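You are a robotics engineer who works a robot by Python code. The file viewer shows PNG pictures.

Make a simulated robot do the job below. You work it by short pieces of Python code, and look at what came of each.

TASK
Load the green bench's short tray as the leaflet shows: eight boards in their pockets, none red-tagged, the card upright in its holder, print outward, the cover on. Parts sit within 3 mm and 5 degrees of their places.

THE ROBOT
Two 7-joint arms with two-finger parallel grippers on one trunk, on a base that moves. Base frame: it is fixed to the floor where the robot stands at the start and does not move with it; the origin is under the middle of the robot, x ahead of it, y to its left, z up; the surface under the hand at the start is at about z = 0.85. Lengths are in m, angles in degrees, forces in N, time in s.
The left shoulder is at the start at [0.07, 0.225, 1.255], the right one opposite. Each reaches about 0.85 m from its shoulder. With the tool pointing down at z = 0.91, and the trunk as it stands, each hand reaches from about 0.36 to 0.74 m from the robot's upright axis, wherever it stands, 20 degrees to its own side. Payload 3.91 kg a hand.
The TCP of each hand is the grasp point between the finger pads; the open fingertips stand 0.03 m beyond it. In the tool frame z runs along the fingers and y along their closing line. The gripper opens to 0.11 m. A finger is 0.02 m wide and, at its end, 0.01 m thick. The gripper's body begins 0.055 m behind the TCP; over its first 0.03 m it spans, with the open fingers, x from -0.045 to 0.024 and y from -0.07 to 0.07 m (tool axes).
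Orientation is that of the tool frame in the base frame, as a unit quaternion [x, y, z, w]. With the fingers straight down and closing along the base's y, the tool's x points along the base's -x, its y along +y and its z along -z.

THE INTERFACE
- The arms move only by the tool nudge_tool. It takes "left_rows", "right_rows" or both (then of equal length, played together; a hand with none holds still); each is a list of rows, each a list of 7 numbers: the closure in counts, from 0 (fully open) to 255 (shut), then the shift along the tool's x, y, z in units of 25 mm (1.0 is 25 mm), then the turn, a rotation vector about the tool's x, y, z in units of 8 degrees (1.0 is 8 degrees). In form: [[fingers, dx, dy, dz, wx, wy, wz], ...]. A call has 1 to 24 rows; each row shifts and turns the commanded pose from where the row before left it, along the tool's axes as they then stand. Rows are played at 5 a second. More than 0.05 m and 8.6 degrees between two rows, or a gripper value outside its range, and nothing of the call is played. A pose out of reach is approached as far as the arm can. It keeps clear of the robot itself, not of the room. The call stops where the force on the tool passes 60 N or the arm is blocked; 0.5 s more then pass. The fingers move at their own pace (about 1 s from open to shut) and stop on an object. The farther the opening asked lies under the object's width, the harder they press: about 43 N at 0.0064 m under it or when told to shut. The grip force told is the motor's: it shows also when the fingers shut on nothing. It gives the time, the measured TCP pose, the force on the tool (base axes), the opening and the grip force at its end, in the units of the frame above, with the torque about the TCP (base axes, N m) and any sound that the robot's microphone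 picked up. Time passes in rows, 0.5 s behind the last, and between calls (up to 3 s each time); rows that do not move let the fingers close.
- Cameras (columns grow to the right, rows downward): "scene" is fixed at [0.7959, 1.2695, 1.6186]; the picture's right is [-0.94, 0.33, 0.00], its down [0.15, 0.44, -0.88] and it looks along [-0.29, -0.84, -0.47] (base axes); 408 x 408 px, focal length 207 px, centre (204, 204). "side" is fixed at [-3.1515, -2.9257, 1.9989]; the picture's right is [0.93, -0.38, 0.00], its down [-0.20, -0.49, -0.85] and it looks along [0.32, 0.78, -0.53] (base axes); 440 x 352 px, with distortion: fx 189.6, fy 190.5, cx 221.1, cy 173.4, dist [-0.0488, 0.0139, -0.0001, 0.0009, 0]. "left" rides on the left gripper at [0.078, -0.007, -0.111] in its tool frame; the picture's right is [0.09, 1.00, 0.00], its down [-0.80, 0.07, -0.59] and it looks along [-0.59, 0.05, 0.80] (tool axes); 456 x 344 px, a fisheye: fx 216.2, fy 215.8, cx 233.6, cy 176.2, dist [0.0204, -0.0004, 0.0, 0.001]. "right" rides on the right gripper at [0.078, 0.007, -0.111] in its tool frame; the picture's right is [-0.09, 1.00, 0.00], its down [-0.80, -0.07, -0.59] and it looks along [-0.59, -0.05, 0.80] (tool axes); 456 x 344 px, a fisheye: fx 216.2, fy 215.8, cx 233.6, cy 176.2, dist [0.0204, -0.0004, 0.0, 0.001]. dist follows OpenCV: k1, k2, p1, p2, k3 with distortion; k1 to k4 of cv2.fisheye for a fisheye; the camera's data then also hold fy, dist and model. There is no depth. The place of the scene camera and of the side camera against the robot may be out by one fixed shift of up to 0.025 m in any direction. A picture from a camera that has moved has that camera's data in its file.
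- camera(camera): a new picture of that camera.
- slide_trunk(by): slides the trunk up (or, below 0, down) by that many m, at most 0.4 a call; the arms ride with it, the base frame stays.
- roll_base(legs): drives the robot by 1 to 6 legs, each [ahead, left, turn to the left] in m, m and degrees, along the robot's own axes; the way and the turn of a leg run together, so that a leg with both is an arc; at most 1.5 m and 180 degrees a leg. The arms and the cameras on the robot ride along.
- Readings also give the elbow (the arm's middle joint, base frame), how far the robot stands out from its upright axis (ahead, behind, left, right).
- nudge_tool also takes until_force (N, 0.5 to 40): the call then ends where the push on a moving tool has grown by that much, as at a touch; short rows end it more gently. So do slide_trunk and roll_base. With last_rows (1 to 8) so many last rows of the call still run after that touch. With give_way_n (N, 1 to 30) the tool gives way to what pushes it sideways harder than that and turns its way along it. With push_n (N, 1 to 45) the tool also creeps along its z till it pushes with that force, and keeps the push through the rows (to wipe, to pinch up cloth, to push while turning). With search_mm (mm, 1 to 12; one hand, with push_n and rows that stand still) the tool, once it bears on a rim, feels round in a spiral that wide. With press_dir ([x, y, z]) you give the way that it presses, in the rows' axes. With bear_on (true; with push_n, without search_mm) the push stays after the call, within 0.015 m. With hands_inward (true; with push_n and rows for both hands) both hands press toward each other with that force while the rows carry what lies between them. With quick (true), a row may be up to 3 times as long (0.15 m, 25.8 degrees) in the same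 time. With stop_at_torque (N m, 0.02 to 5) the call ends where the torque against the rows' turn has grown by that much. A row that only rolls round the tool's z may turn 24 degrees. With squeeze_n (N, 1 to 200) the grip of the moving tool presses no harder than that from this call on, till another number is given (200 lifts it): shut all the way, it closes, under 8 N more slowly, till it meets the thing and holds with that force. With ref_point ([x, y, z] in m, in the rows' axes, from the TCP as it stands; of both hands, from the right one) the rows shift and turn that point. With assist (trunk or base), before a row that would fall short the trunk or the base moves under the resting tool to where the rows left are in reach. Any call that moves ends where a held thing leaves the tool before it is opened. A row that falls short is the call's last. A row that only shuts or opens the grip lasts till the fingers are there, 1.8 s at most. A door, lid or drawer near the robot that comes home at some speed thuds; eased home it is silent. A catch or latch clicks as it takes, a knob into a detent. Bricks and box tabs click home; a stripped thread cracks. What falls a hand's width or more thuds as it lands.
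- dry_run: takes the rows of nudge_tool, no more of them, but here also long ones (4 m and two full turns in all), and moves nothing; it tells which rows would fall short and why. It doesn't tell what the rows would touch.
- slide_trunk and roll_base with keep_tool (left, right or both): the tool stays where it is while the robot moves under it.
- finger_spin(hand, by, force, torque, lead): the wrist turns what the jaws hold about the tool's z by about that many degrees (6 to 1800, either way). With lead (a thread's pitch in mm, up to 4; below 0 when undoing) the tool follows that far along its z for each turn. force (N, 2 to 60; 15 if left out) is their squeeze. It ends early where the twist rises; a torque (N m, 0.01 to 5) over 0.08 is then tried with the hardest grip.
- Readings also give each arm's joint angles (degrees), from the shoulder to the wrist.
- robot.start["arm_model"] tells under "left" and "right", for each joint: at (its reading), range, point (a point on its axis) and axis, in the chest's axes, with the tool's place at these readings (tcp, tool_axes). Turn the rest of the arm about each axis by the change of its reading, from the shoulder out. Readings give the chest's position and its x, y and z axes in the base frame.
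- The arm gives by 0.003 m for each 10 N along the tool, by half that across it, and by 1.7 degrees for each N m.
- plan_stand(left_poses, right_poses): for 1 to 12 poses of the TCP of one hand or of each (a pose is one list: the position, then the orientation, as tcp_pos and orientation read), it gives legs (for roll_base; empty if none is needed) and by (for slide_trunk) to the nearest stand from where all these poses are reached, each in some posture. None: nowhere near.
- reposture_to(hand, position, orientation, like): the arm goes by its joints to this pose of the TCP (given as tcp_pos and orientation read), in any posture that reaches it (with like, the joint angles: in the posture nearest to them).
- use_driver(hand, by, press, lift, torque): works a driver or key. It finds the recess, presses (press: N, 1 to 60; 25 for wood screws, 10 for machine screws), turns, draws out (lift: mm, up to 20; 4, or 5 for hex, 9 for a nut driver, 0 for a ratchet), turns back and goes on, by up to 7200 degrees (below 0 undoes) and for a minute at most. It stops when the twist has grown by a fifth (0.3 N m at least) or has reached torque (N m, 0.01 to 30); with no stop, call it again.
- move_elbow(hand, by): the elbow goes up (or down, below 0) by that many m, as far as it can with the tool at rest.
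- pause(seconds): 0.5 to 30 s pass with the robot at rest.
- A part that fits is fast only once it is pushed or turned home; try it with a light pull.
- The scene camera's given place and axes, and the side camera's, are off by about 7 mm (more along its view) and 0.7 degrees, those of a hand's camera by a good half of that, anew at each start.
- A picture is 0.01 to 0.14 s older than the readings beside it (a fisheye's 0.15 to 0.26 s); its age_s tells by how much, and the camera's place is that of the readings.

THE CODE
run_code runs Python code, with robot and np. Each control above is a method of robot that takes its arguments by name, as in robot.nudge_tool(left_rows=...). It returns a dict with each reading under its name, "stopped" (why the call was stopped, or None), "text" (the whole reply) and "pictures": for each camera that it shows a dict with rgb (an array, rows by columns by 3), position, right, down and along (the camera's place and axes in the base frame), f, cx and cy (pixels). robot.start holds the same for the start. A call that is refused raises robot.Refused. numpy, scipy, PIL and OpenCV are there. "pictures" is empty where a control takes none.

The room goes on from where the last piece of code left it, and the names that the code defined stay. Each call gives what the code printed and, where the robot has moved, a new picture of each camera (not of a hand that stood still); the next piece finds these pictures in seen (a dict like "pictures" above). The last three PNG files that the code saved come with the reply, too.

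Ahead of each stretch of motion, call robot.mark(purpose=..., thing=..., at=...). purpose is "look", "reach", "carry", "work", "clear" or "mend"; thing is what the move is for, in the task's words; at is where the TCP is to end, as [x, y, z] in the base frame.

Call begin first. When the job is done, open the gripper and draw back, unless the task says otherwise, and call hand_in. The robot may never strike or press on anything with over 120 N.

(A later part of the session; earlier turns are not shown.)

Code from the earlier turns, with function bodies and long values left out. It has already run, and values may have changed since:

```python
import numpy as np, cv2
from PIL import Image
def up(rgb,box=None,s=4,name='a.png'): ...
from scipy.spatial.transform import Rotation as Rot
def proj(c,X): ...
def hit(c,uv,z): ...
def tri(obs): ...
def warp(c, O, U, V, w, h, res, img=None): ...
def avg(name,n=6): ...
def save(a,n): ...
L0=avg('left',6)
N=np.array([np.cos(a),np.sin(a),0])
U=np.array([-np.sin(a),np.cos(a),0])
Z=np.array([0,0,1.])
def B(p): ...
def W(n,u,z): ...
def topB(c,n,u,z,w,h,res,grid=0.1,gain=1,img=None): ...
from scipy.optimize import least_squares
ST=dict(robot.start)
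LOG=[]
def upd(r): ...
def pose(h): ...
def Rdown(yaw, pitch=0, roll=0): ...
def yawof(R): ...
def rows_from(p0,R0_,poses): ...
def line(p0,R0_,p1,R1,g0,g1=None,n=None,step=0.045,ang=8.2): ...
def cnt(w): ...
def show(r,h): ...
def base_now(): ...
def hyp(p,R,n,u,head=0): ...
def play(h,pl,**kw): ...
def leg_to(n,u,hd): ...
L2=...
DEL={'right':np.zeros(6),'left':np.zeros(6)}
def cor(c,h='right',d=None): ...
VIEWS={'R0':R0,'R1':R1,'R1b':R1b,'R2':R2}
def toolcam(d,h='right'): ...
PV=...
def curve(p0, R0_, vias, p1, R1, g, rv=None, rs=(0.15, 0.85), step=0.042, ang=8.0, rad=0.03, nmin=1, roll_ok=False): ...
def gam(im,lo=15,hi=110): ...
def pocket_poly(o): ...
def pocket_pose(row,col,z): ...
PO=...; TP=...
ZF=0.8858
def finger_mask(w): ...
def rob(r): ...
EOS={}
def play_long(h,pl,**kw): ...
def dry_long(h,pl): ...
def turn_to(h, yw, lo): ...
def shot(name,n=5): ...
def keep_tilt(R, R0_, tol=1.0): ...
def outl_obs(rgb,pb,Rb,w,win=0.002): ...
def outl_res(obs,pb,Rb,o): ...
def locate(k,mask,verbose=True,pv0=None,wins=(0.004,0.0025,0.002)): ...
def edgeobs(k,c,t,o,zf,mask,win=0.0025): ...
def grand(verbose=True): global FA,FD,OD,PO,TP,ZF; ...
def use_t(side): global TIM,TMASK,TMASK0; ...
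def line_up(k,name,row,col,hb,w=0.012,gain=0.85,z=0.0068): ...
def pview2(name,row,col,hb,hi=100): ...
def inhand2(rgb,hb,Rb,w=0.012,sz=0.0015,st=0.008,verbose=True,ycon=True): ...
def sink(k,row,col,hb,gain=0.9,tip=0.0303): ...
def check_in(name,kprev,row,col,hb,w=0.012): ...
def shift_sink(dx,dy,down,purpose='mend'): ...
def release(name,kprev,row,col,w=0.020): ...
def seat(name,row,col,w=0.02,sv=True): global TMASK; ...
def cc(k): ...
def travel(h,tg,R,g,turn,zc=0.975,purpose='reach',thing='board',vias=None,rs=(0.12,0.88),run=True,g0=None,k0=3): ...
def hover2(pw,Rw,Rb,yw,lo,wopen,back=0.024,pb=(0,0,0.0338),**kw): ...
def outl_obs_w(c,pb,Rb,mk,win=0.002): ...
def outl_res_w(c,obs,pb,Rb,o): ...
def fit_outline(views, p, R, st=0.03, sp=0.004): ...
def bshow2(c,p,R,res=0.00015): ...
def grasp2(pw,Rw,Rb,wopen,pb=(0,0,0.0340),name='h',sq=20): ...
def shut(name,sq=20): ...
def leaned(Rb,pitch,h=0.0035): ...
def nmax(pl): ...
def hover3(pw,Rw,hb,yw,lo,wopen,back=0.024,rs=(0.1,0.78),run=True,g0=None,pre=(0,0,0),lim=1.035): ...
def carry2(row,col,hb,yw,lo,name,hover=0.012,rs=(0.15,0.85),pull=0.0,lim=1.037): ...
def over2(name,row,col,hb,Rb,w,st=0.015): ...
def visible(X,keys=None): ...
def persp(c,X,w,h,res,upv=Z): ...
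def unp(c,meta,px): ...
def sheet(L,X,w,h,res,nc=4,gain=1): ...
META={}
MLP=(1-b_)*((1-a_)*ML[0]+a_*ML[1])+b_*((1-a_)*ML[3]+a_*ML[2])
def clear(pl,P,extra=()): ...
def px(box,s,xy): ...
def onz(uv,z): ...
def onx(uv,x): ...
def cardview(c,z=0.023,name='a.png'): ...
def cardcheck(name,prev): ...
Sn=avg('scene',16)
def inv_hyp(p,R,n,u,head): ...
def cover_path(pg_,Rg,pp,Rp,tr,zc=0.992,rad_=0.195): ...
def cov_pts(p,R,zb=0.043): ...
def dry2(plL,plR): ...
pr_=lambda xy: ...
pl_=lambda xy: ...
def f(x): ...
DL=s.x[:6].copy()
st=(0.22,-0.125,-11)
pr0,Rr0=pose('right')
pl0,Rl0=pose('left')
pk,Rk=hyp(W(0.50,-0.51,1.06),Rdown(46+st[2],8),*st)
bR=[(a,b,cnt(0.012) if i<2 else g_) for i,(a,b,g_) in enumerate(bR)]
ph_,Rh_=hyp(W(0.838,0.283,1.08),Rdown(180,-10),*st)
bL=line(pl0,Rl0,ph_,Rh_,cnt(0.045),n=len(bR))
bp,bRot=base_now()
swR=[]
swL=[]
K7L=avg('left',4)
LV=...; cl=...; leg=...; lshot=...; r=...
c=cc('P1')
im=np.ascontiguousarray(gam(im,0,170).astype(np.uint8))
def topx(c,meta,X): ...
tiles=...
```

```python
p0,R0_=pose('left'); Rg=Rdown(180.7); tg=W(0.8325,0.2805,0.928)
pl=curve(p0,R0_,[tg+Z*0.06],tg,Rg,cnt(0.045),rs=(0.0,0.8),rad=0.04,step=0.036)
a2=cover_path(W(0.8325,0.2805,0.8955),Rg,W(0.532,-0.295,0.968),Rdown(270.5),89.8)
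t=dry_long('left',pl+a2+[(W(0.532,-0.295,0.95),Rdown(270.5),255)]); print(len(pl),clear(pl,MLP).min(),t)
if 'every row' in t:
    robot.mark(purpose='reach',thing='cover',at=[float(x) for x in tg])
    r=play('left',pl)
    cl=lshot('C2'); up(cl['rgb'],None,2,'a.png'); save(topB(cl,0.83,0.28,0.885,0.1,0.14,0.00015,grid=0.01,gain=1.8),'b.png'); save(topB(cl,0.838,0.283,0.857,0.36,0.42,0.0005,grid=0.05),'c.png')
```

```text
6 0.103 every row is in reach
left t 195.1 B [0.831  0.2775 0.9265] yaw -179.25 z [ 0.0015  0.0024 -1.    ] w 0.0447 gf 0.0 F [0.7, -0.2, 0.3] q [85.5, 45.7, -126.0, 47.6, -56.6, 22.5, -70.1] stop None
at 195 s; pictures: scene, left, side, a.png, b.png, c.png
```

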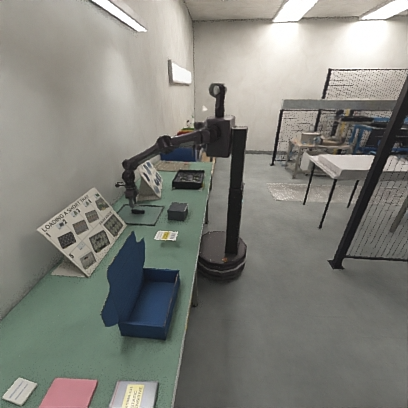

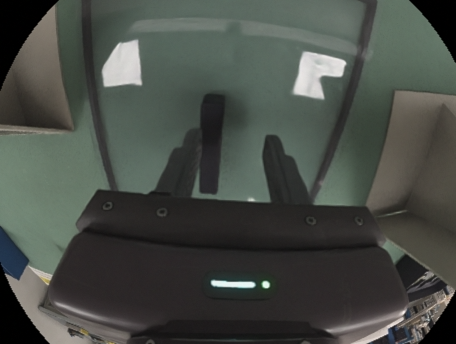

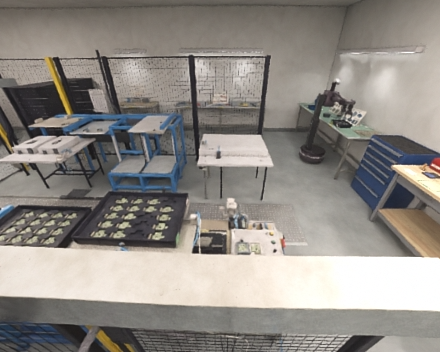

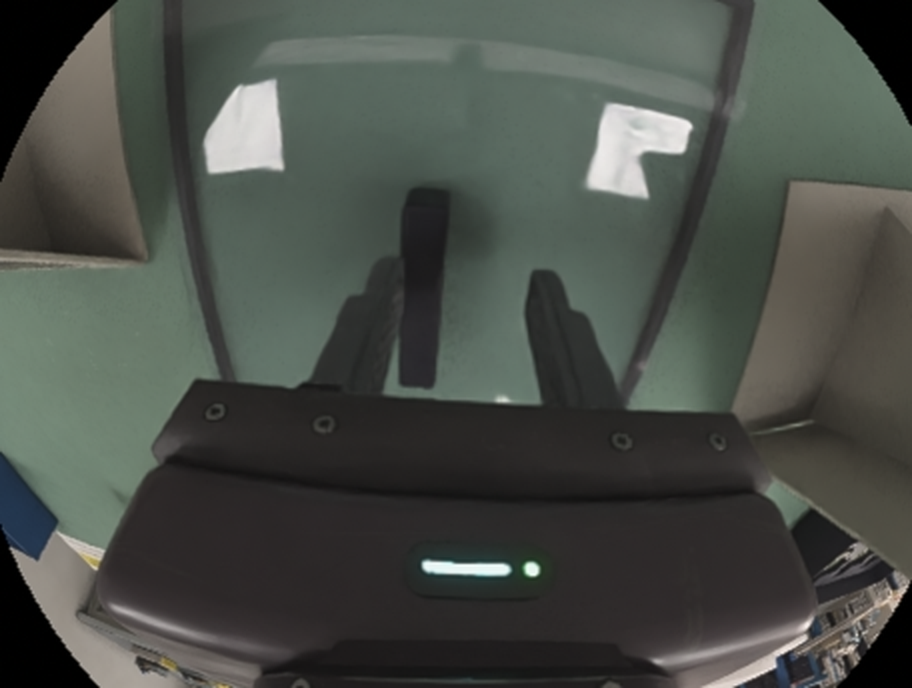

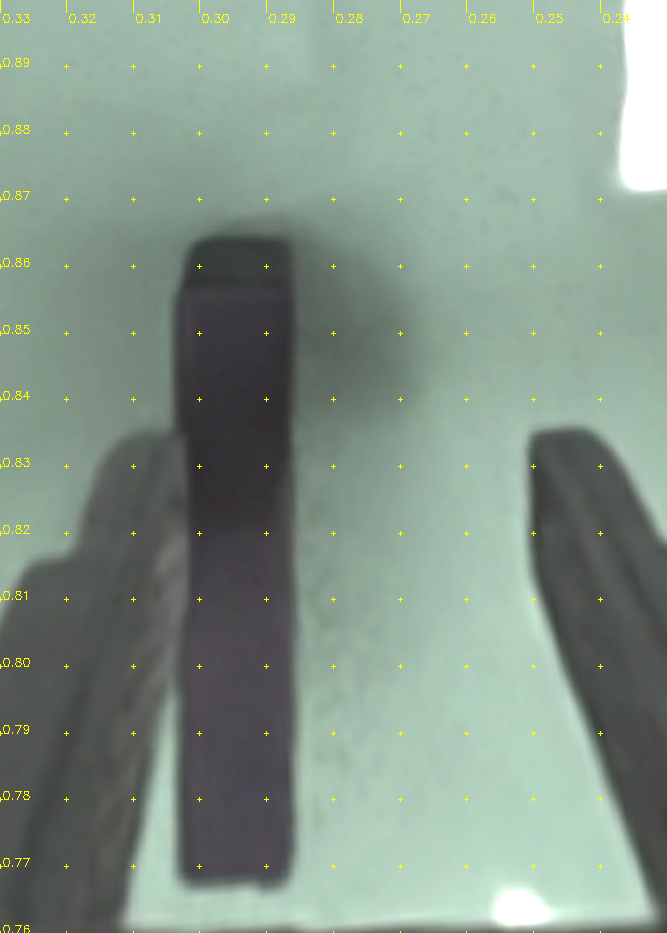

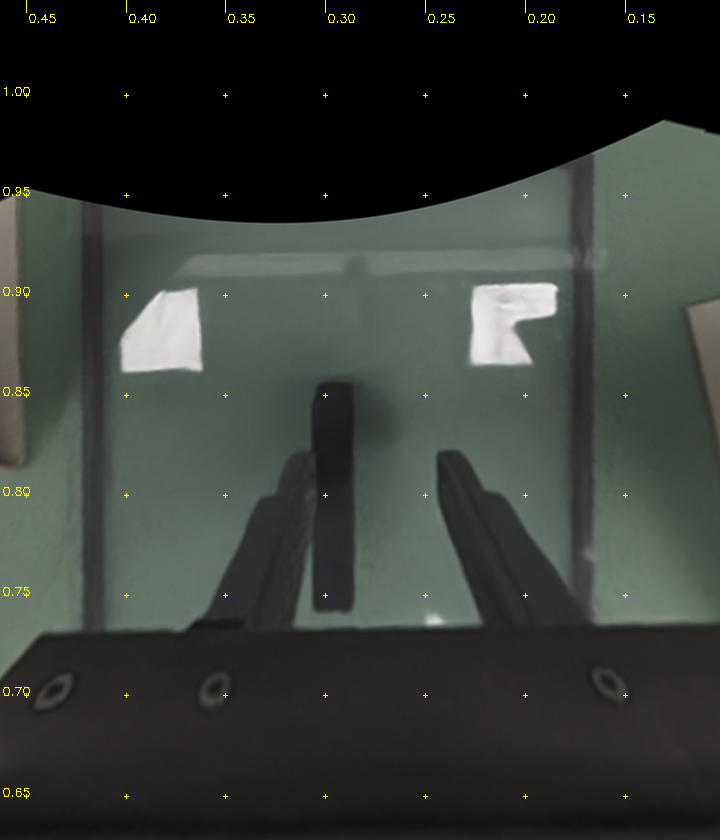

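```python
c2=lshot('C2b'); print('left diff',np.abs(c2['rgb'].astype(float)-cl['rgb']).mean(),np.percentile(np.abs(c2['rgb'].astype(float)-cl['rgb']),99.9))
shot('P2',10); d=np.abs(VIEWS['P2']['rgb'].astype(float)-VIEWS['P1']['rgb']).mean(2); print('right diff',d.mean(),np.percentile(d,99.9))
S2=avg('scene',12)
a=np.hstack([np.array(Image.fromarray(x['rgb']).crop((105,170,215,250)).resize((770,560),Image.LANCZOS)) for x in(Sn,S2)]); save(a,'a.png')
save(np.hstack([VIEWS['P2']['rgb'],np.repeat(np.clip(d*6,0,255)[...,None],3,2)]),'b.png')
print(LOG[-1]['text'])
```

```text
left diff 0.6566006221950225 4.0
right diff 2.844111247110023 89.37900000000566
time: 195.1
left_tcp_pos: [0.8714, -0.0906, 0.9265]
left_orientation: [0.979, -0.205, 0.001, -0.001]
left_wrist_force: [0.7, -0.2, 0.3]
left_moment: [0.01, 0.01, 0.0]
left_width: 0.0447
left_grasp_force: 0.0
left_joint angles: [85.5, 45.7, -126.0, 47.6, -56.6, 22.5, -70.1]
left_elbow: [0.6177, -0.0013, 1.3268]
right_tcp_pos: [0.251, -0.6588, 1.0634]
right_orientation: [-0.109, 0.992, 0.004, 0.069]
right_wrist_force: [-0.2, 0.3, 0.2]
right_moment: [0.01, 0.0, -0.01]
right_width: 0.0902
right_grasp_force: 0.2
right_joint angles: [111.0, 89.5, -117.5, 130.7, -76.8, -3.9, 84.3]
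right_elbow: [-0.0739, -0.6879, 1.3509]
left joints allow a turn about the tool's z of: [110.0, -280.0]
trunk travel left (down, up): [-0.852, 0.088]
robot x, y, heading: [0.1415, -0.1956, -33.8]
stands out: [0.649, 0.265, 0.554, 0.592]
chest position: [0.1458, -0.201, 1.3544]
chest axes: [[0.8318, -0.555, -0.0036], [0.555, 0.8318, -0.0003], [0.0031, -0.0017, 1.0]]
at 195 s; pictures: a.png, b.png
```

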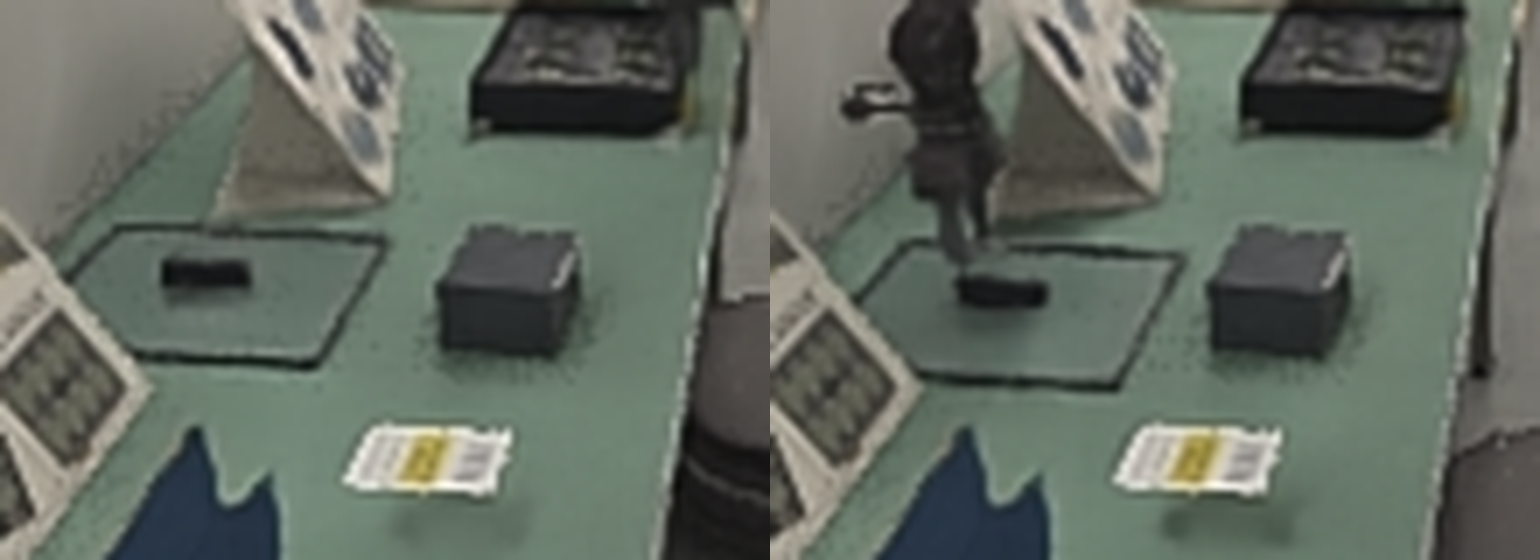

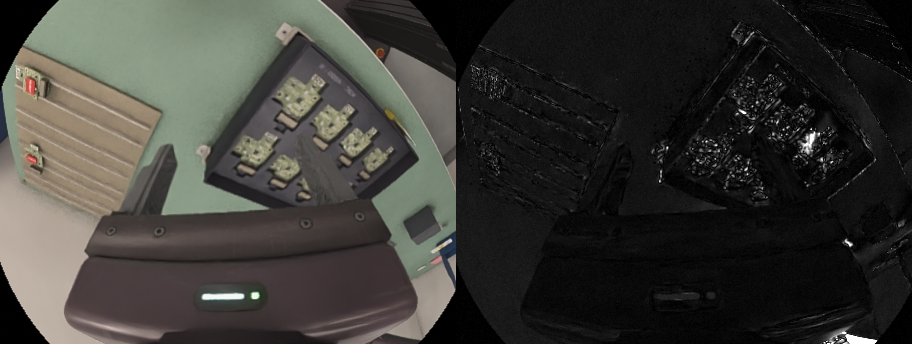

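```python
p0,R0_=pose('left'); Rg=Rdown(180.4); Rg=keep_tilt(Rg,R0_); tg=W(0.812,0.2948,0.8975)
pl=curve(p0,R0_,[tg+Z*0.028],tg,Rg,cnt(0.045),rs=(0.0,0.5),rad=0.012,step=0.011)
print([B(x[0]).round(4).tolist() for x in pl])
robot.mark(purpose='reach',thing='cover',at=[float(x) for x in tg])
r=play('left',pl,until_force=5)
def inleft(c,z,w=0.1,h=0.14,res=0.00015,gain=1.8,x0=0.0):
    tc=toolcam(DEL['left'],'left'); tc['rgb']=c['rgb']
    im=np.ascontiguousarray(np.clip(warp(tc,np.array([x0,0,z]),np.array([0,1.,0]),np.array([-1.,0,0]),w,h,res)*float(gain),0,255).astype(np.uint8))
    g_=0.01 if w<0.2 else 0.05
    for y in np.arange(-np.floor(w/2/g_)*g_,w/2,g_):
        for x in np.arange(np.ceil((x0-h/2)/g_)*g_,x0+h/2,g_):
            q=(int((y+w/2)/res),int((x0+h/2-x)/res)); cv2.drawMarker(im,q,(255,0,0) if abs(x)<1e-6 or abs(y)<1e-6 else (255,255,0),0,5)
    return im
cl=lshot('C3'); up(cl['rgb'],None,2,'a.png'); save(inleft(cl,pose('left')[0][2]-0.885),'b.png')
```

```text
[[0.827, 0.2811, 0.9263], [0.8205, 0.287, 0.9259], [0.8137, 0.2933, 0.9217], [0.812, 0.2948, 0.9117], [0.812, 0.2948, 0.9029], [0.812, 0.2948, 0.8975]]
left t 197.2 B [0.8136 0.2968 0.9172] yaw -179.73 z [ 0.0031  0.0048 -1.    ] w 0.0449 gf 0.0 F [0.4, 1.2, 0.3] q [84.8, 49.3, -125.9, 50.5, -55.0, 20.9, -71.4] stop stopped in row 5 (left hand): the force on the tool changed by as much as was asked; the commanded pose now lies on the row's line, as far along as the tool got
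at 197 s; pictures: scene, left, side, a.png, b.png
```

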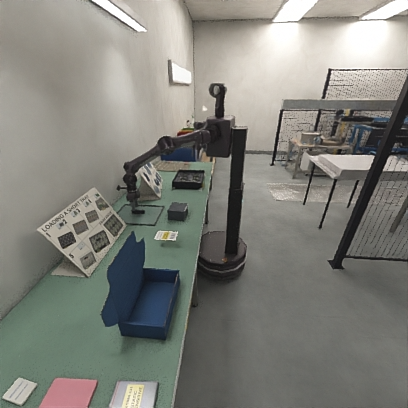

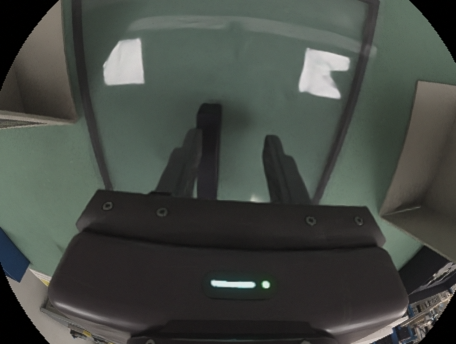

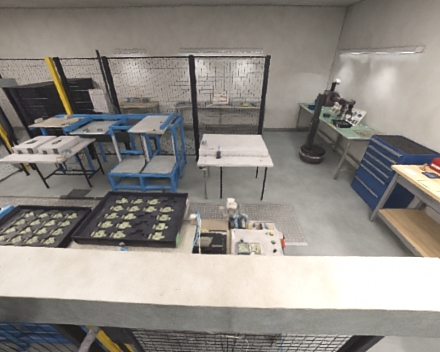

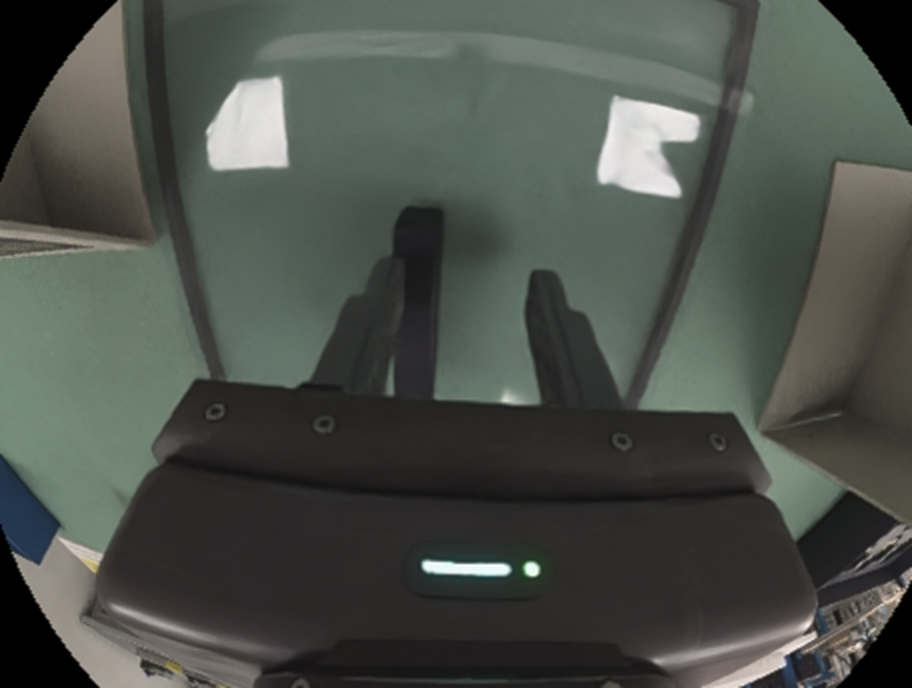

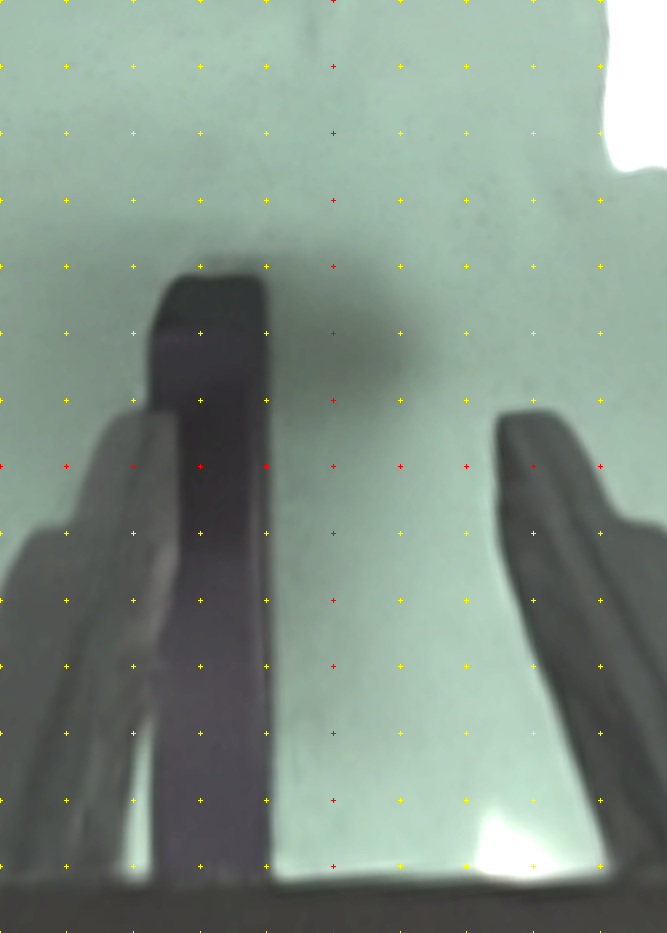

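```python
p0,R0_=pose('left'); hc=p0+R0_.apply([-0.0245,-0.0185,0.032]); print('handle',B(hc))
tg=hc.copy(); tg[2]=0.898; g=cnt(0.08)
top=tg.copy(); top[2]=p0[2]+0.005
pl=[(p0+Z*0.004,R0_,cnt(0.045))]+[(p0+Z*0.005+(top-p0-Z*0.005)*s_,R0_,g) for s_ in(0.2,0.55,0.88)]+[(top-Z*0.005,R0_,g),(top-Z*0.014,R0_,g),(tg+Z*0.003,R0_,g),(tg,R0_,g)]
robot.mark(purpose='mend',thing='cover',at=[float(x) for x in tg])
r=play('left',pl,until_force=5)
cl=lshot('C4'); up(cl['rgb'],None,2,'a.png'); save(inleft(cl,pose('left')[0][2]-0.885),'b.png'); save(topB(cl,0.82,0.3,0.857,0.40,0.32,0.0005,grid=0.05),'c.png')
```

```text
handle [0.7892 0.3154 0.8852]
left t 200.0 B [0.7875 0.3157 0.8984] yaw -179.73 z [ 0.0011  0.0043 -1.    ] w 0.0798 gf 0.0 F [-0.3, 0.4, 0.2] q [83.0, 53.9, -125.5, 54.3, -52.4, 18.7, -72.1] stop None
at 200 s; pictures: scene, left, side, a.png, b.png, c.png
```

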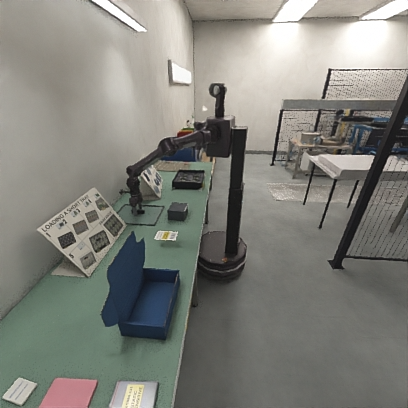

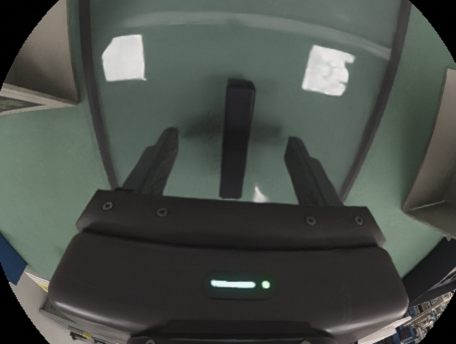

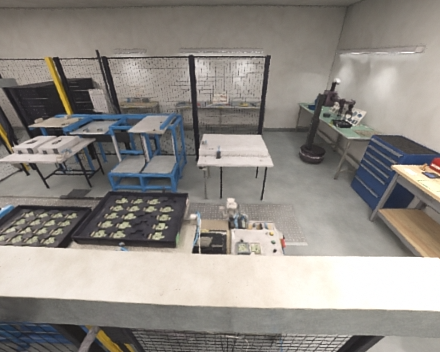

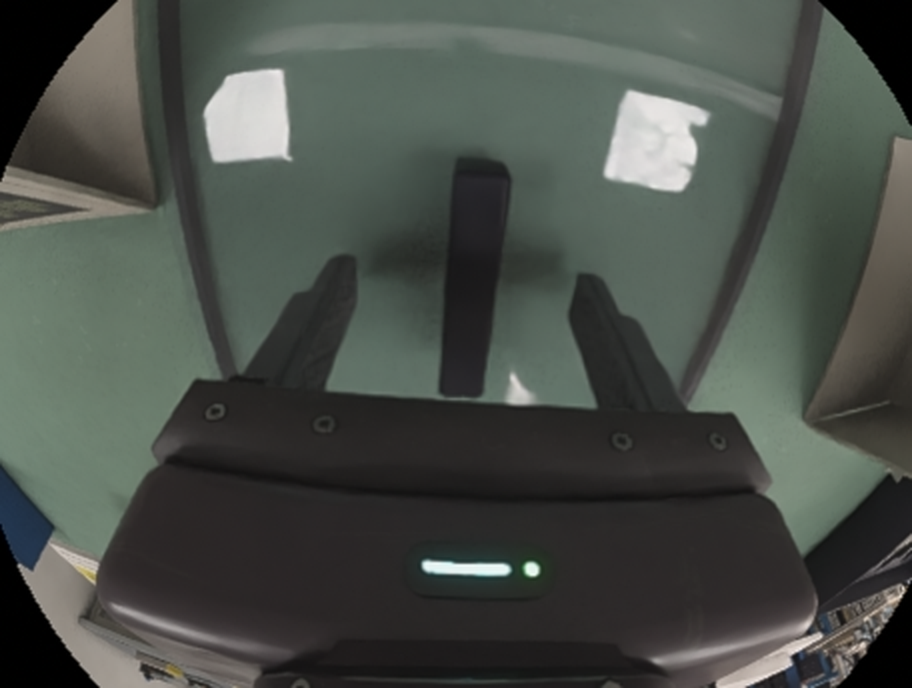

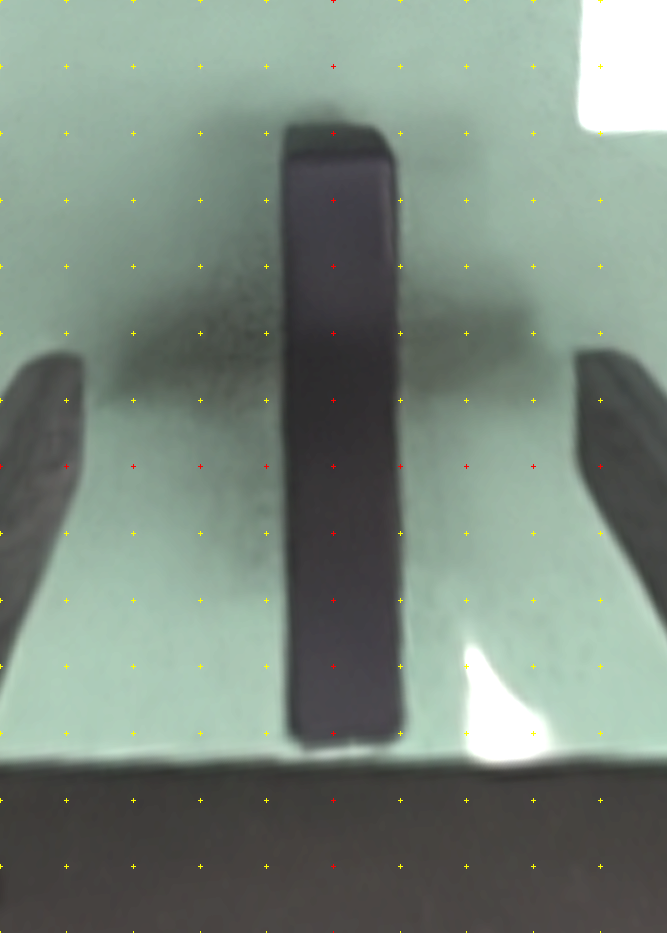

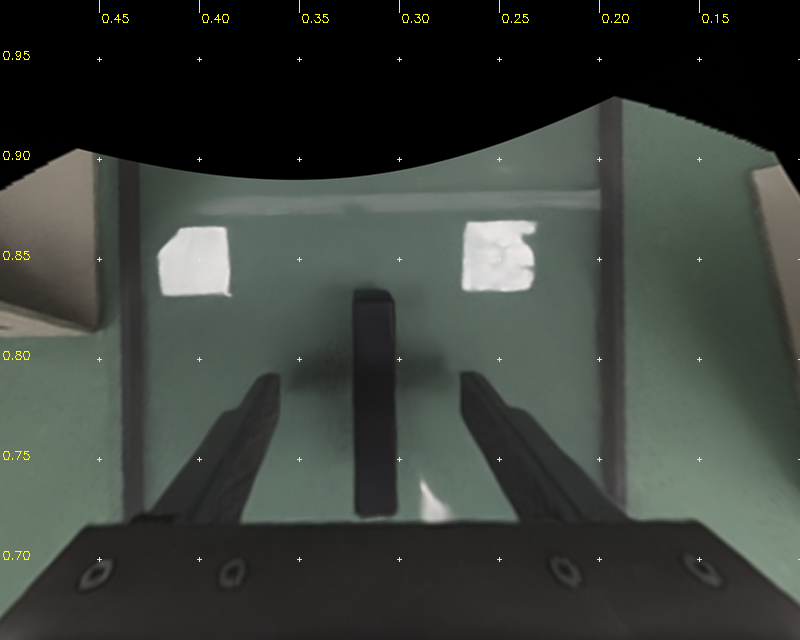

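```python
r=upd(robot.nudge_tool(left_rows=[[255,0,0,0,0,0,0]])); show(r,'left'); print(r['left_moment'])
cl=lshot('C5'); zh=pose('left')[0][2]-0.885
save(inleft(cl,zh),'b.png'); save(inleft(cl,zh+0.028,w=0.32,h=0.22,res=0.0003,gain=1.5,x0=0.025),'c.png')
```

```text
left t 201.3 B [0.788  0.3157 0.8988] yaw -179.61 z [-2.e-03 -4.e-04 -1.e+00] w 0.0176 gf 42.8 F [-0.4, -1.3, 0.1] q [83.0, 53.6, -125.6, 53.9, -52.6, 19.1, -72.3] stop None
[-0.06, 0.04, 0.01]
at 201 s; pictures: scene, left, side, b.png, c.png
```

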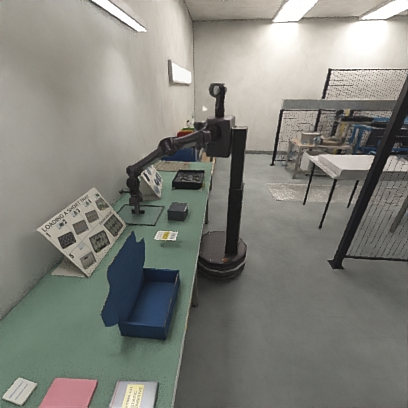

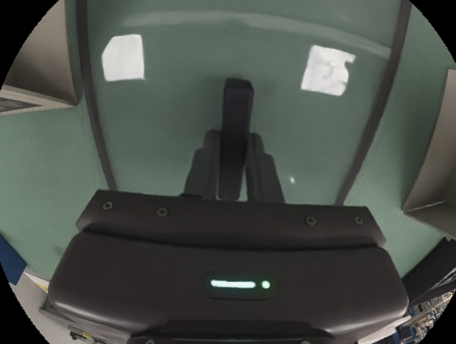

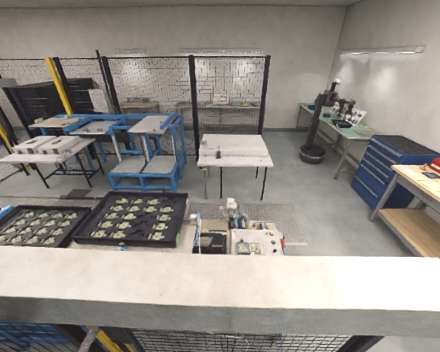

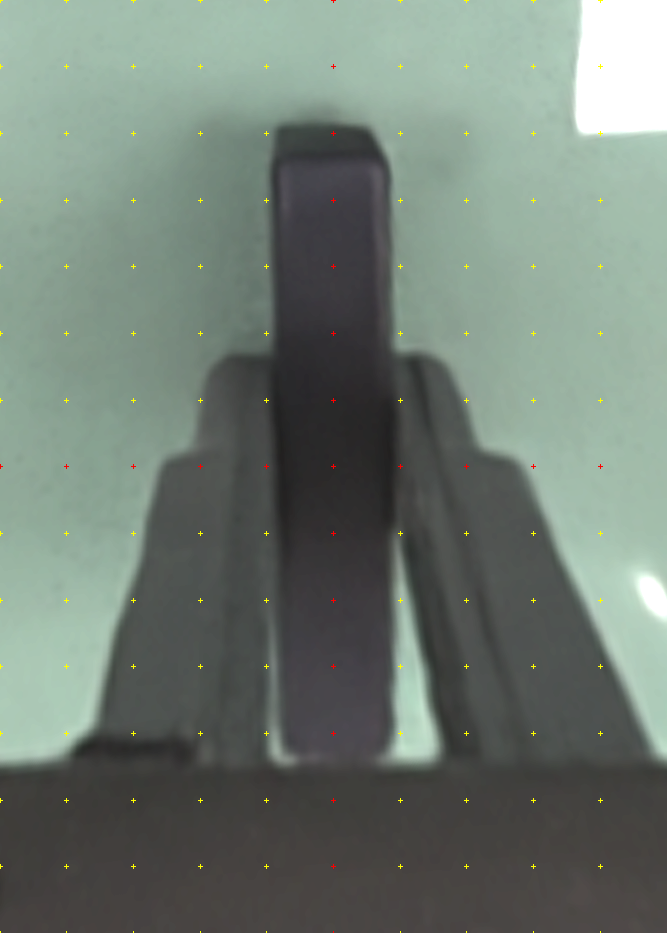

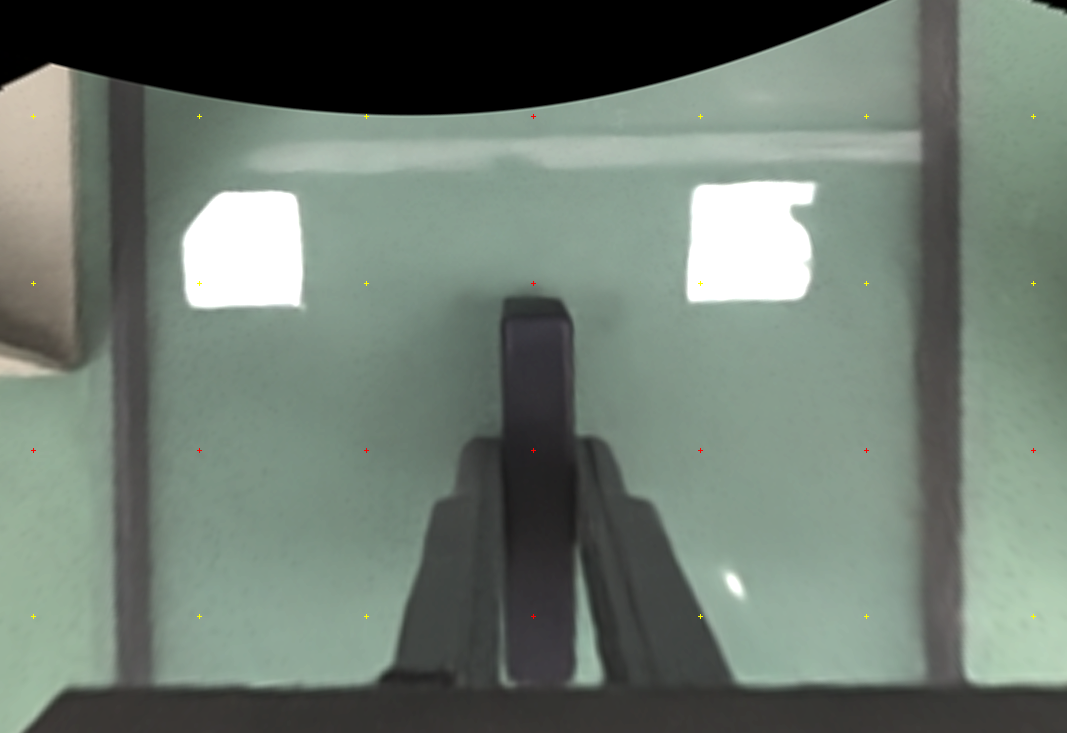

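```python
from scipy.ndimage import map_coordinates
def rect_edges(x):
    cn,cu,yw,Ln_,Lu_,z=x; e1=np.cos(yw)*N+np.sin(yw)*U; e2=-np.sin(yw)*N+np.cos(yw)*U; O=W(cn,cu,z)
    return [(O+e1*Ln_/2,e1,e2,Lu_),(O-e1*Ln_/2,-e1,e2,Lu_),(O+e2*Lu_/2,e2,e1,Ln_),(O-e2*Lu_/2,-e2,e1,Ln_)]
def rim_obs(k,x,win=0.004,mask=None):
    c=cc(k); G=c['rgb'].astype(float).mean(2); m=cv2.dilate(finger_mask(0.05)|finger_mask(0.02) if mask is None else mask,np.ones((7,7),np.uint8)); out=[]
    for ei,(O,no,ta,L) in enumerate(rect_edges(x)):
        if (c['position']-O)@no>-0.02: continue
        for s_ in np.linspace(-L/2+0.02,L/2-0.02,14):
            dd=np.linspace(-win-0.003,win+0.003,57); X=O+ta*s_+no*dd[:,None,None]+ta*np.linspace(-0.006,0.006,7)[None,:,None]; uv=proj(c,X)
            if (np.hypot(uv[...,0]-233.6,uv[...,1]-176.2)>228).any() or uv[...,1].min()<3 or uv[...,1].max()>340 or uv[...,0].min()<2 or uv[...,0].max()>453: continue
            if m[uv[...,1].astype(int),uv[...,0].astype(int)].any(): continue
            pr=map_coordinates(G,[uv[...,1],uv[...,0]],order=3).mean(1); lo,hi=pr[:6].mean(),pr[-6:].mean()
            if hi-lo<35: continue
            i=np.where(pr>(lo+hi)/2)[0][0]
            if i==0: continue
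            d=np.interp((lo+hi)/2,pr[i-1:i+1],dd[i-1:i+1]); P=O+ta*s_+no*d
            pxm=(dd[-1]-dd[0])/np.linalg.norm(uv[-1,3]-uv[0,3]); out.append((k,ei,c['position'],P,pxm))
    return out
def rim_res(ob,x):
    E=rect_edges(x); r_=[]
    for k,ei,C,P,pxm in ob:
        O,no,_,_=E[ei]; Y=C+(P-C)*(x[5]-C[2])/(P[2]-C[2]); r_.append((Y-O)@no/(0.3*pxm+0.0002))
    return np.array(r_)
x=np.array([0.532,-0.295,np.radians(0.5),0.261,0.321,0.914]); ks=['D4','D6','B4','B6','A4','A6','E4','E6','H4','H6','F4','F6','G4','G6','K4','K6','P1']
for it in range(2):
    ob=sum([rim_obs(k,x,mask=finger_mask(0.09) if k=='P1' else None) for k in ks],[])
    s=least_squares(lambda y:np.r_[rob(rim_res(ob,y)),(y[5]-0.914)/0.001],x,x_scale=0.001); x=s.x
print(np.round(x*[1,1,57.3,1,1,1],4),len(ob),[sum(o[1]==i for o in ob) for i in range(4)],np.sqrt(np.mean(s.fun**2)))
rr=rim_res(ob,x)
for k in ks: print(k,[ (ei,round(float(np.mean([r_*(0.3*o[4]+0.0002)*1000 for o,r_ in zip(ob,rr) if o[0]==k and o[1]==ei])),1)) for ei in range(4) if any(o[0]==k and o[1]==ei for o in ob)])
RIM=x.copy(); print(TP)
```

```text
[ 0.5294 -0.2975  0.4658  0.2589  0.3168  0.9181] 162 [44, 48, 42, 28] 0.7759367175002769
D4 [(0, -0.4), (1, 0.3)]
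D6 [(0, 0.3), (1, -0.0)]
B4 [(0, 0.7), (1, 0.2)]
B6 [(0, 0.5), (1, 0.1)]
A4 [(1, -0.1)]
A6 [(1, 0.2)]
E4 [(1, -0.7), (2, 0.3), (3, -0.4)]
E6 [(2, 0.1), (3, -0.0)]
H4 [(0, -0.6), (1, -0.0)]
H6 [(0, -0.1), (1, 0.5)]
F4 [(2, -0.1), (3, 0.4)]
F6 [(2, -0.3), (3, 0.6)]
G4 [(0, -0.7), (1, -0.3)]
G6 [(0, -0.2), (1, 0.0)]
K4 [(0, -0.1), (2, 0.1)]
K6 [(0, 0.2), (2, 0.2)]
P1 [(0, -0.8), (2, -0.8)]
{'n0': np.float64(0.6223135862654204), 'u0': np.float64(-0.3952135827640334), 'yaw': np.float64(0.5062946622744259), 'zm': np.float64(0.8834419784578084), 'pu': np.float64(0.07190917040089803), 'pn': np.float64(0.11193779018076482)}
at 201 s; pictures: none, as the robot has not moved
```

```python
p0,R0_=pose('left'); pp=W(0.5294,-0.2993,0.980); Rp=Rdown(270.45); zc=1.002
K=W(0.775,0.095,zc); arc=[K+W(0.2*np.cos(a),0.2*np.sin(a),0) for a in np.radians([122,146,170])]
up_=p0+W(-0.012,-0.012,0.095); dn=pp.copy(); dn[2]=zc-0.002
pre=[(p0+W(0,-0.0005,0.004),R0_,255),(p0+W(-0.001,-0.002,0.014),R0_,255)]
pl=pre+curve(pre[-1][0],R0_,[up_]+arc+[dn],pp,Rp,255,rv=turn_to('left',270.45,180),rs=(0.17,0.62),rad=0.035,step=0.04)
CVB=[((-0.162,-0.131,0.035),(0.162,0.131,0.05))]
TL_=np.array([W(0.9695,0.4603,1.118)*s_+W(0.815,0.453,0.85)*(1-s_) for s_ in np.linspace(0,1,60)]+[W(n_,0.453,0.853) for n_ in np.linspace(0.815,1.0,30)])
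BK=np.array([W(n_,u_,z) for n_ in np.linspace(0.42,0.57,12) for u_ in np.linspace(0.21,0.37,12) for z in(0.88,0.91,0.935)])
print(len(pl)); print('mailer',clear(pl,MLP,CVB)); print('leaflet',clear(pl,TL_,CVB)); print('block',clear(pl,BK,CVB))
t=dry_long('left',pl+[(pp-Z*0.025,Rp,255)]); print(t)
```

```text
26
mailer [0.1   0.097 0.092 0.083 0.068 0.054 0.05  0.049 0.048 0.049 0.049 0.049
 0.051 0.052 0.054 0.059 0.067 0.077 0.081 0.088 0.098 0.108 0.118 0.128
 0.134 0.128]
leaflet [0.006 0.008 0.011 0.016 0.027 0.041 0.054 0.092 0.131 0.167 0.199 0.226
 0.25  0.269 0.282 0.296 0.318 0.35  0.387 0.425 0.462 0.501 0.539 0.578
 0.609 0.614]
block [0.057 0.055 0.052 0.047 0.025 0.013 0.016 0.017 0.017 0.017 0.017 0.017
 0.017 0.017 0.017 0.017 0.027 0.072 0.111 0.15  0.189 0.228 0.268 0.307
 0.339 0.347]
every row is in reach
at 201 s; pictures: scene, side
```

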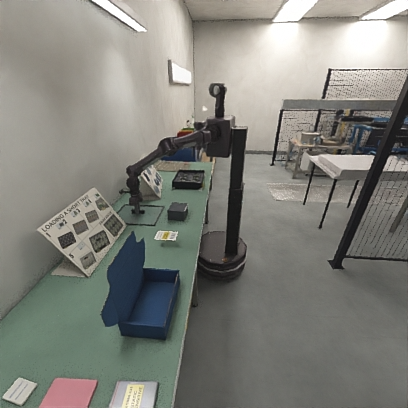

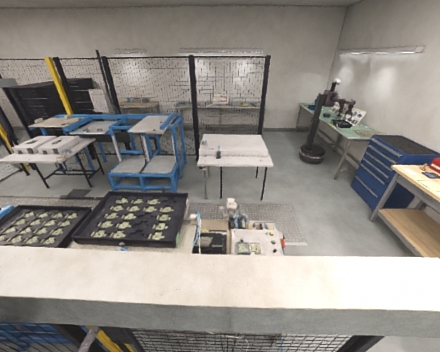

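```python
l0=cor(dict(L0),'left'); l2=cor(dict(L2),'left')
for a,b in(((586,381),(775,279)),((524,346),(805,360))):
    X,res=tri([(l0,px((0,0),2,a)),(l2,px((0,0),2,b))]); print(B(X),res)
zt=X[2]
print([B(hit(l2,px((0,0),2,q),zt)).tolist() for q in((853,195),(879,295))])
zc=1.018
K=W(0.775,0.095,zc); arc=[K+W(0.2*np.cos(a),0.2*np.sin(a),0) for a in np.radians([122,146,170])]
up_=p0+W(-0.012,-0.012,0.113); dn=pp.copy(); dn[2]=1.003; arc[2][2]=1.014
pl=pre+curve(pre[-1][0],R0_,[up_]+arc+[dn],pp,Rp,255,rv=turn_to('left',270.45,180),rs=(0.17,0.62),rad=0.035,step=0.04)
print(len(pl),'mailer',clear(pl,MLP,CVB).min(),'block',clear(pl,BK,CVB).min())
t=dry_long('left',pl+[(pp-Z*0.025,Rp,255)]); print(t)
```

```text
[0.4534 0.3584 0.9264] [array([-1. ,  1.7]), array([-2.6,  1.1])]
[0.4472 0.2593 0.9268] [array([-1. ,  1.8]), array([-2.3,  0.8])]
[[0.5707, 0.3591, 0.9268], [0.5631, 0.2436, 0.9268]]
27 mailer 0.053 block 0.027
every row is in reach
at 201 s; pictures: scene, side
```

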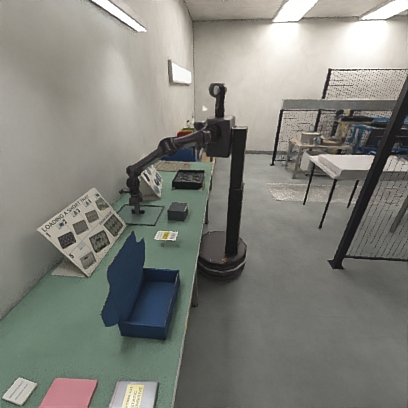

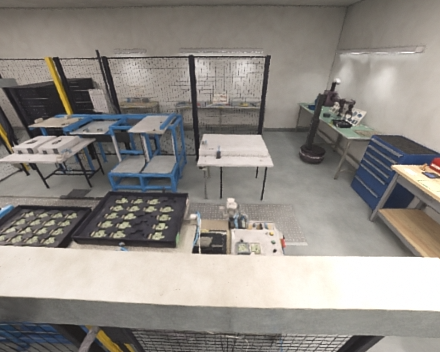

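```python
pl=pre+curve(pre[-1][0],R0_,[up_]+arc+[dn],pp,Rp,255,rv=turn_to('left',270.45,180),rs=(0.15,0.68),rad=0.035,step=0.047,ang=8.4)
print(len(pl),'mailer',clear(pl,MLP,CVB).min(),'block',clear(pl,BK,CVB).min(),'leaflet',clear(pl,TL_,CVB)[:8])
t=dry_long('left',pl); print(t)
if 'every row' in t and clear(pl,MLP,CVB).min()>0.03 and clear(pl,BK,CVB).min()>0.02:
    robot.mark(purpose='carry',thing='cover',at=[float(x) for x in pp])
    r=play_long('left',pl); print(r['left_moment'])
    cl=lshot('C6',10); shot('P3',10)
    up(cl['rgb'],None,2,'a.png'); up(VIEWS['P3']['rgb'],None,2,'b.png')
```

```text
23 mailer 0.05 block 0.027 leaflet [0.006 0.008 0.011 0.016 0.027 0.034 0.074 0.122]
every row is in reach
left t 207.1 B [ 0.5304 -0.2999  0.977 ] yaw -89.52 z [ 0.0034 -0.0022 -1.    ] w 0.0176 gf 43.3 F [0.0, -1.2, -2.5] q [90.6, -12.1, -111.5, 87.0, -68.3, 1.4, 109.2] stop None
[0.0, 0.0, 0.0]
at 207 s; pictures: scene, left, side, a.png, b.png
```

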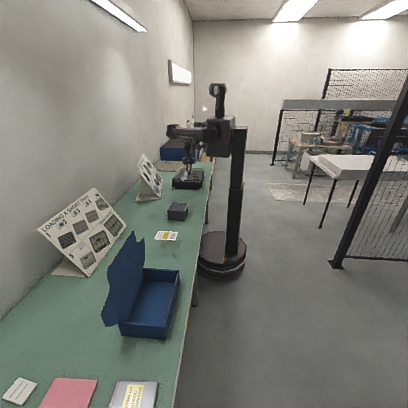

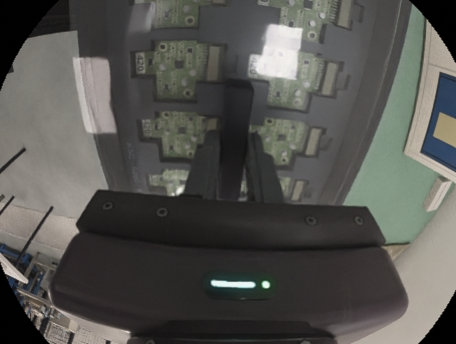

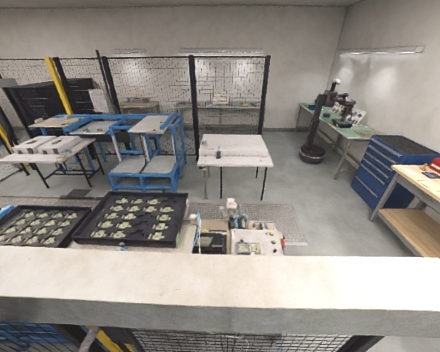

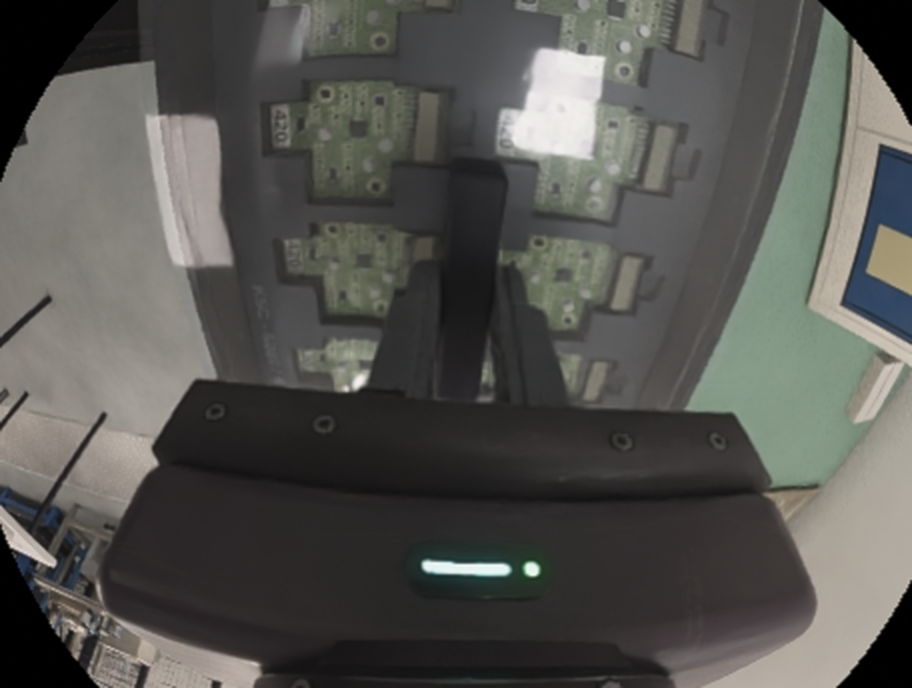

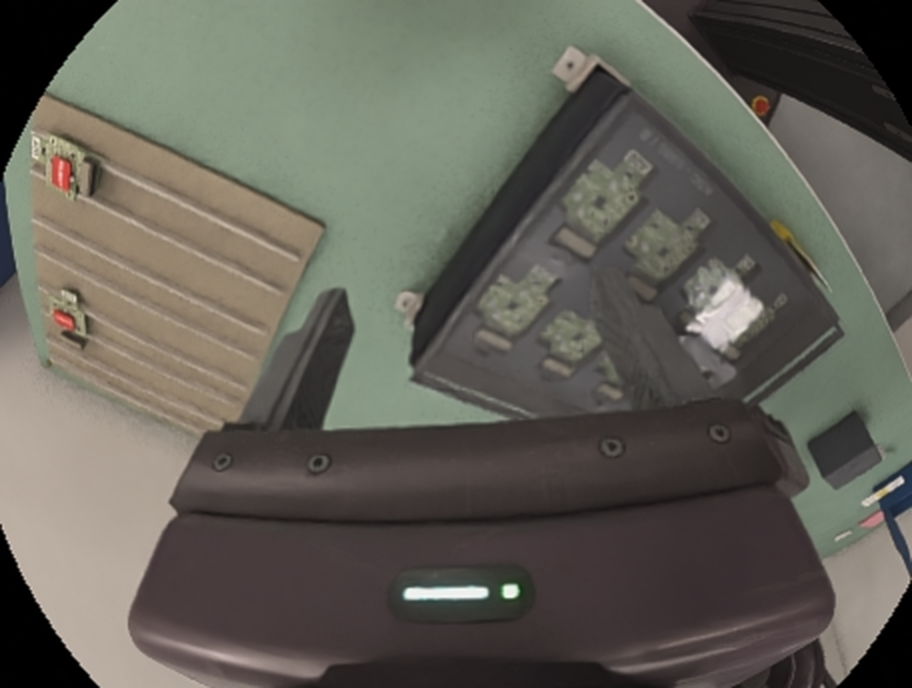

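```python
EOS['P2']=locate('P2',finger_mask(0.09),wins=(0.006,0.004,0.003)); PV['P3']=PV['P2'].copy()
print(B(VIEWS['P2']['_tp'][0]),B(VIEWS['P3']['_tp'][0]))
def drawrect(im,n0,u0,w,h,res,cn,cu,yw,Ln_,Lu_,col):
    q=np.array([(cn+np.cos(yw)*a*Ln_/2-np.sin(yw)*b*Lu_/2,cu+np.sin(yw)*a*Ln_/2+np.cos(yw)*b*Lu_/2) for a,b in((1,1),(1,-1),(-1,-1),(-1,1))])
    cv2.polylines(im,[np.round((np.c_[(u0+w/2-q[:,1])/res,(n0+h/2-q[:,0])/res]-.5)*16).astype(np.int32)],True,col,1,cv2.LINE_AA,4); return im
c=cc('P3'); A=(0.53,-0.295,0.37,0.31,0.0003)
im=topB(c,A[0],A[1],0.938,*A[2:],grid=0,gain=1.8); save(drawrect(im,*A,*RIM[:5],(255,0,0)),'a.png')
im=topB(cl,A[0],A[1],ZF,*A[2:],grid=0,gain=1.8)
for r_ in range(2):
    for k_ in range(4):
        O,Rw=pocket_pose(r_,k_,ZF); q=B(O+Rw.apply(np.c_[pocket_poly(PO),np.zeros(len(pocket_poly(PO)))]))
        cv2.polylines(im,[np.round(np.c_[(A[1]+A[2]/2-q[:,1])/A[4],(A[0]+A[3]/2-q[:,0])/A[4]]).astype(np.int32)],True,(255,0,0),1)
save(im,'b.png')
```

```text
P2 edges 16 nx 8 shift [-0.4 -0.1 -0.5] [ 0.05  0.04 -0.01] sd [0.7 0.7 0.8] rms 0.66
[ 0.5    -0.4956  1.0613] [ 0.4997 -0.4965  1.0621]
at 207 s; pictures: a.png, b.png
```

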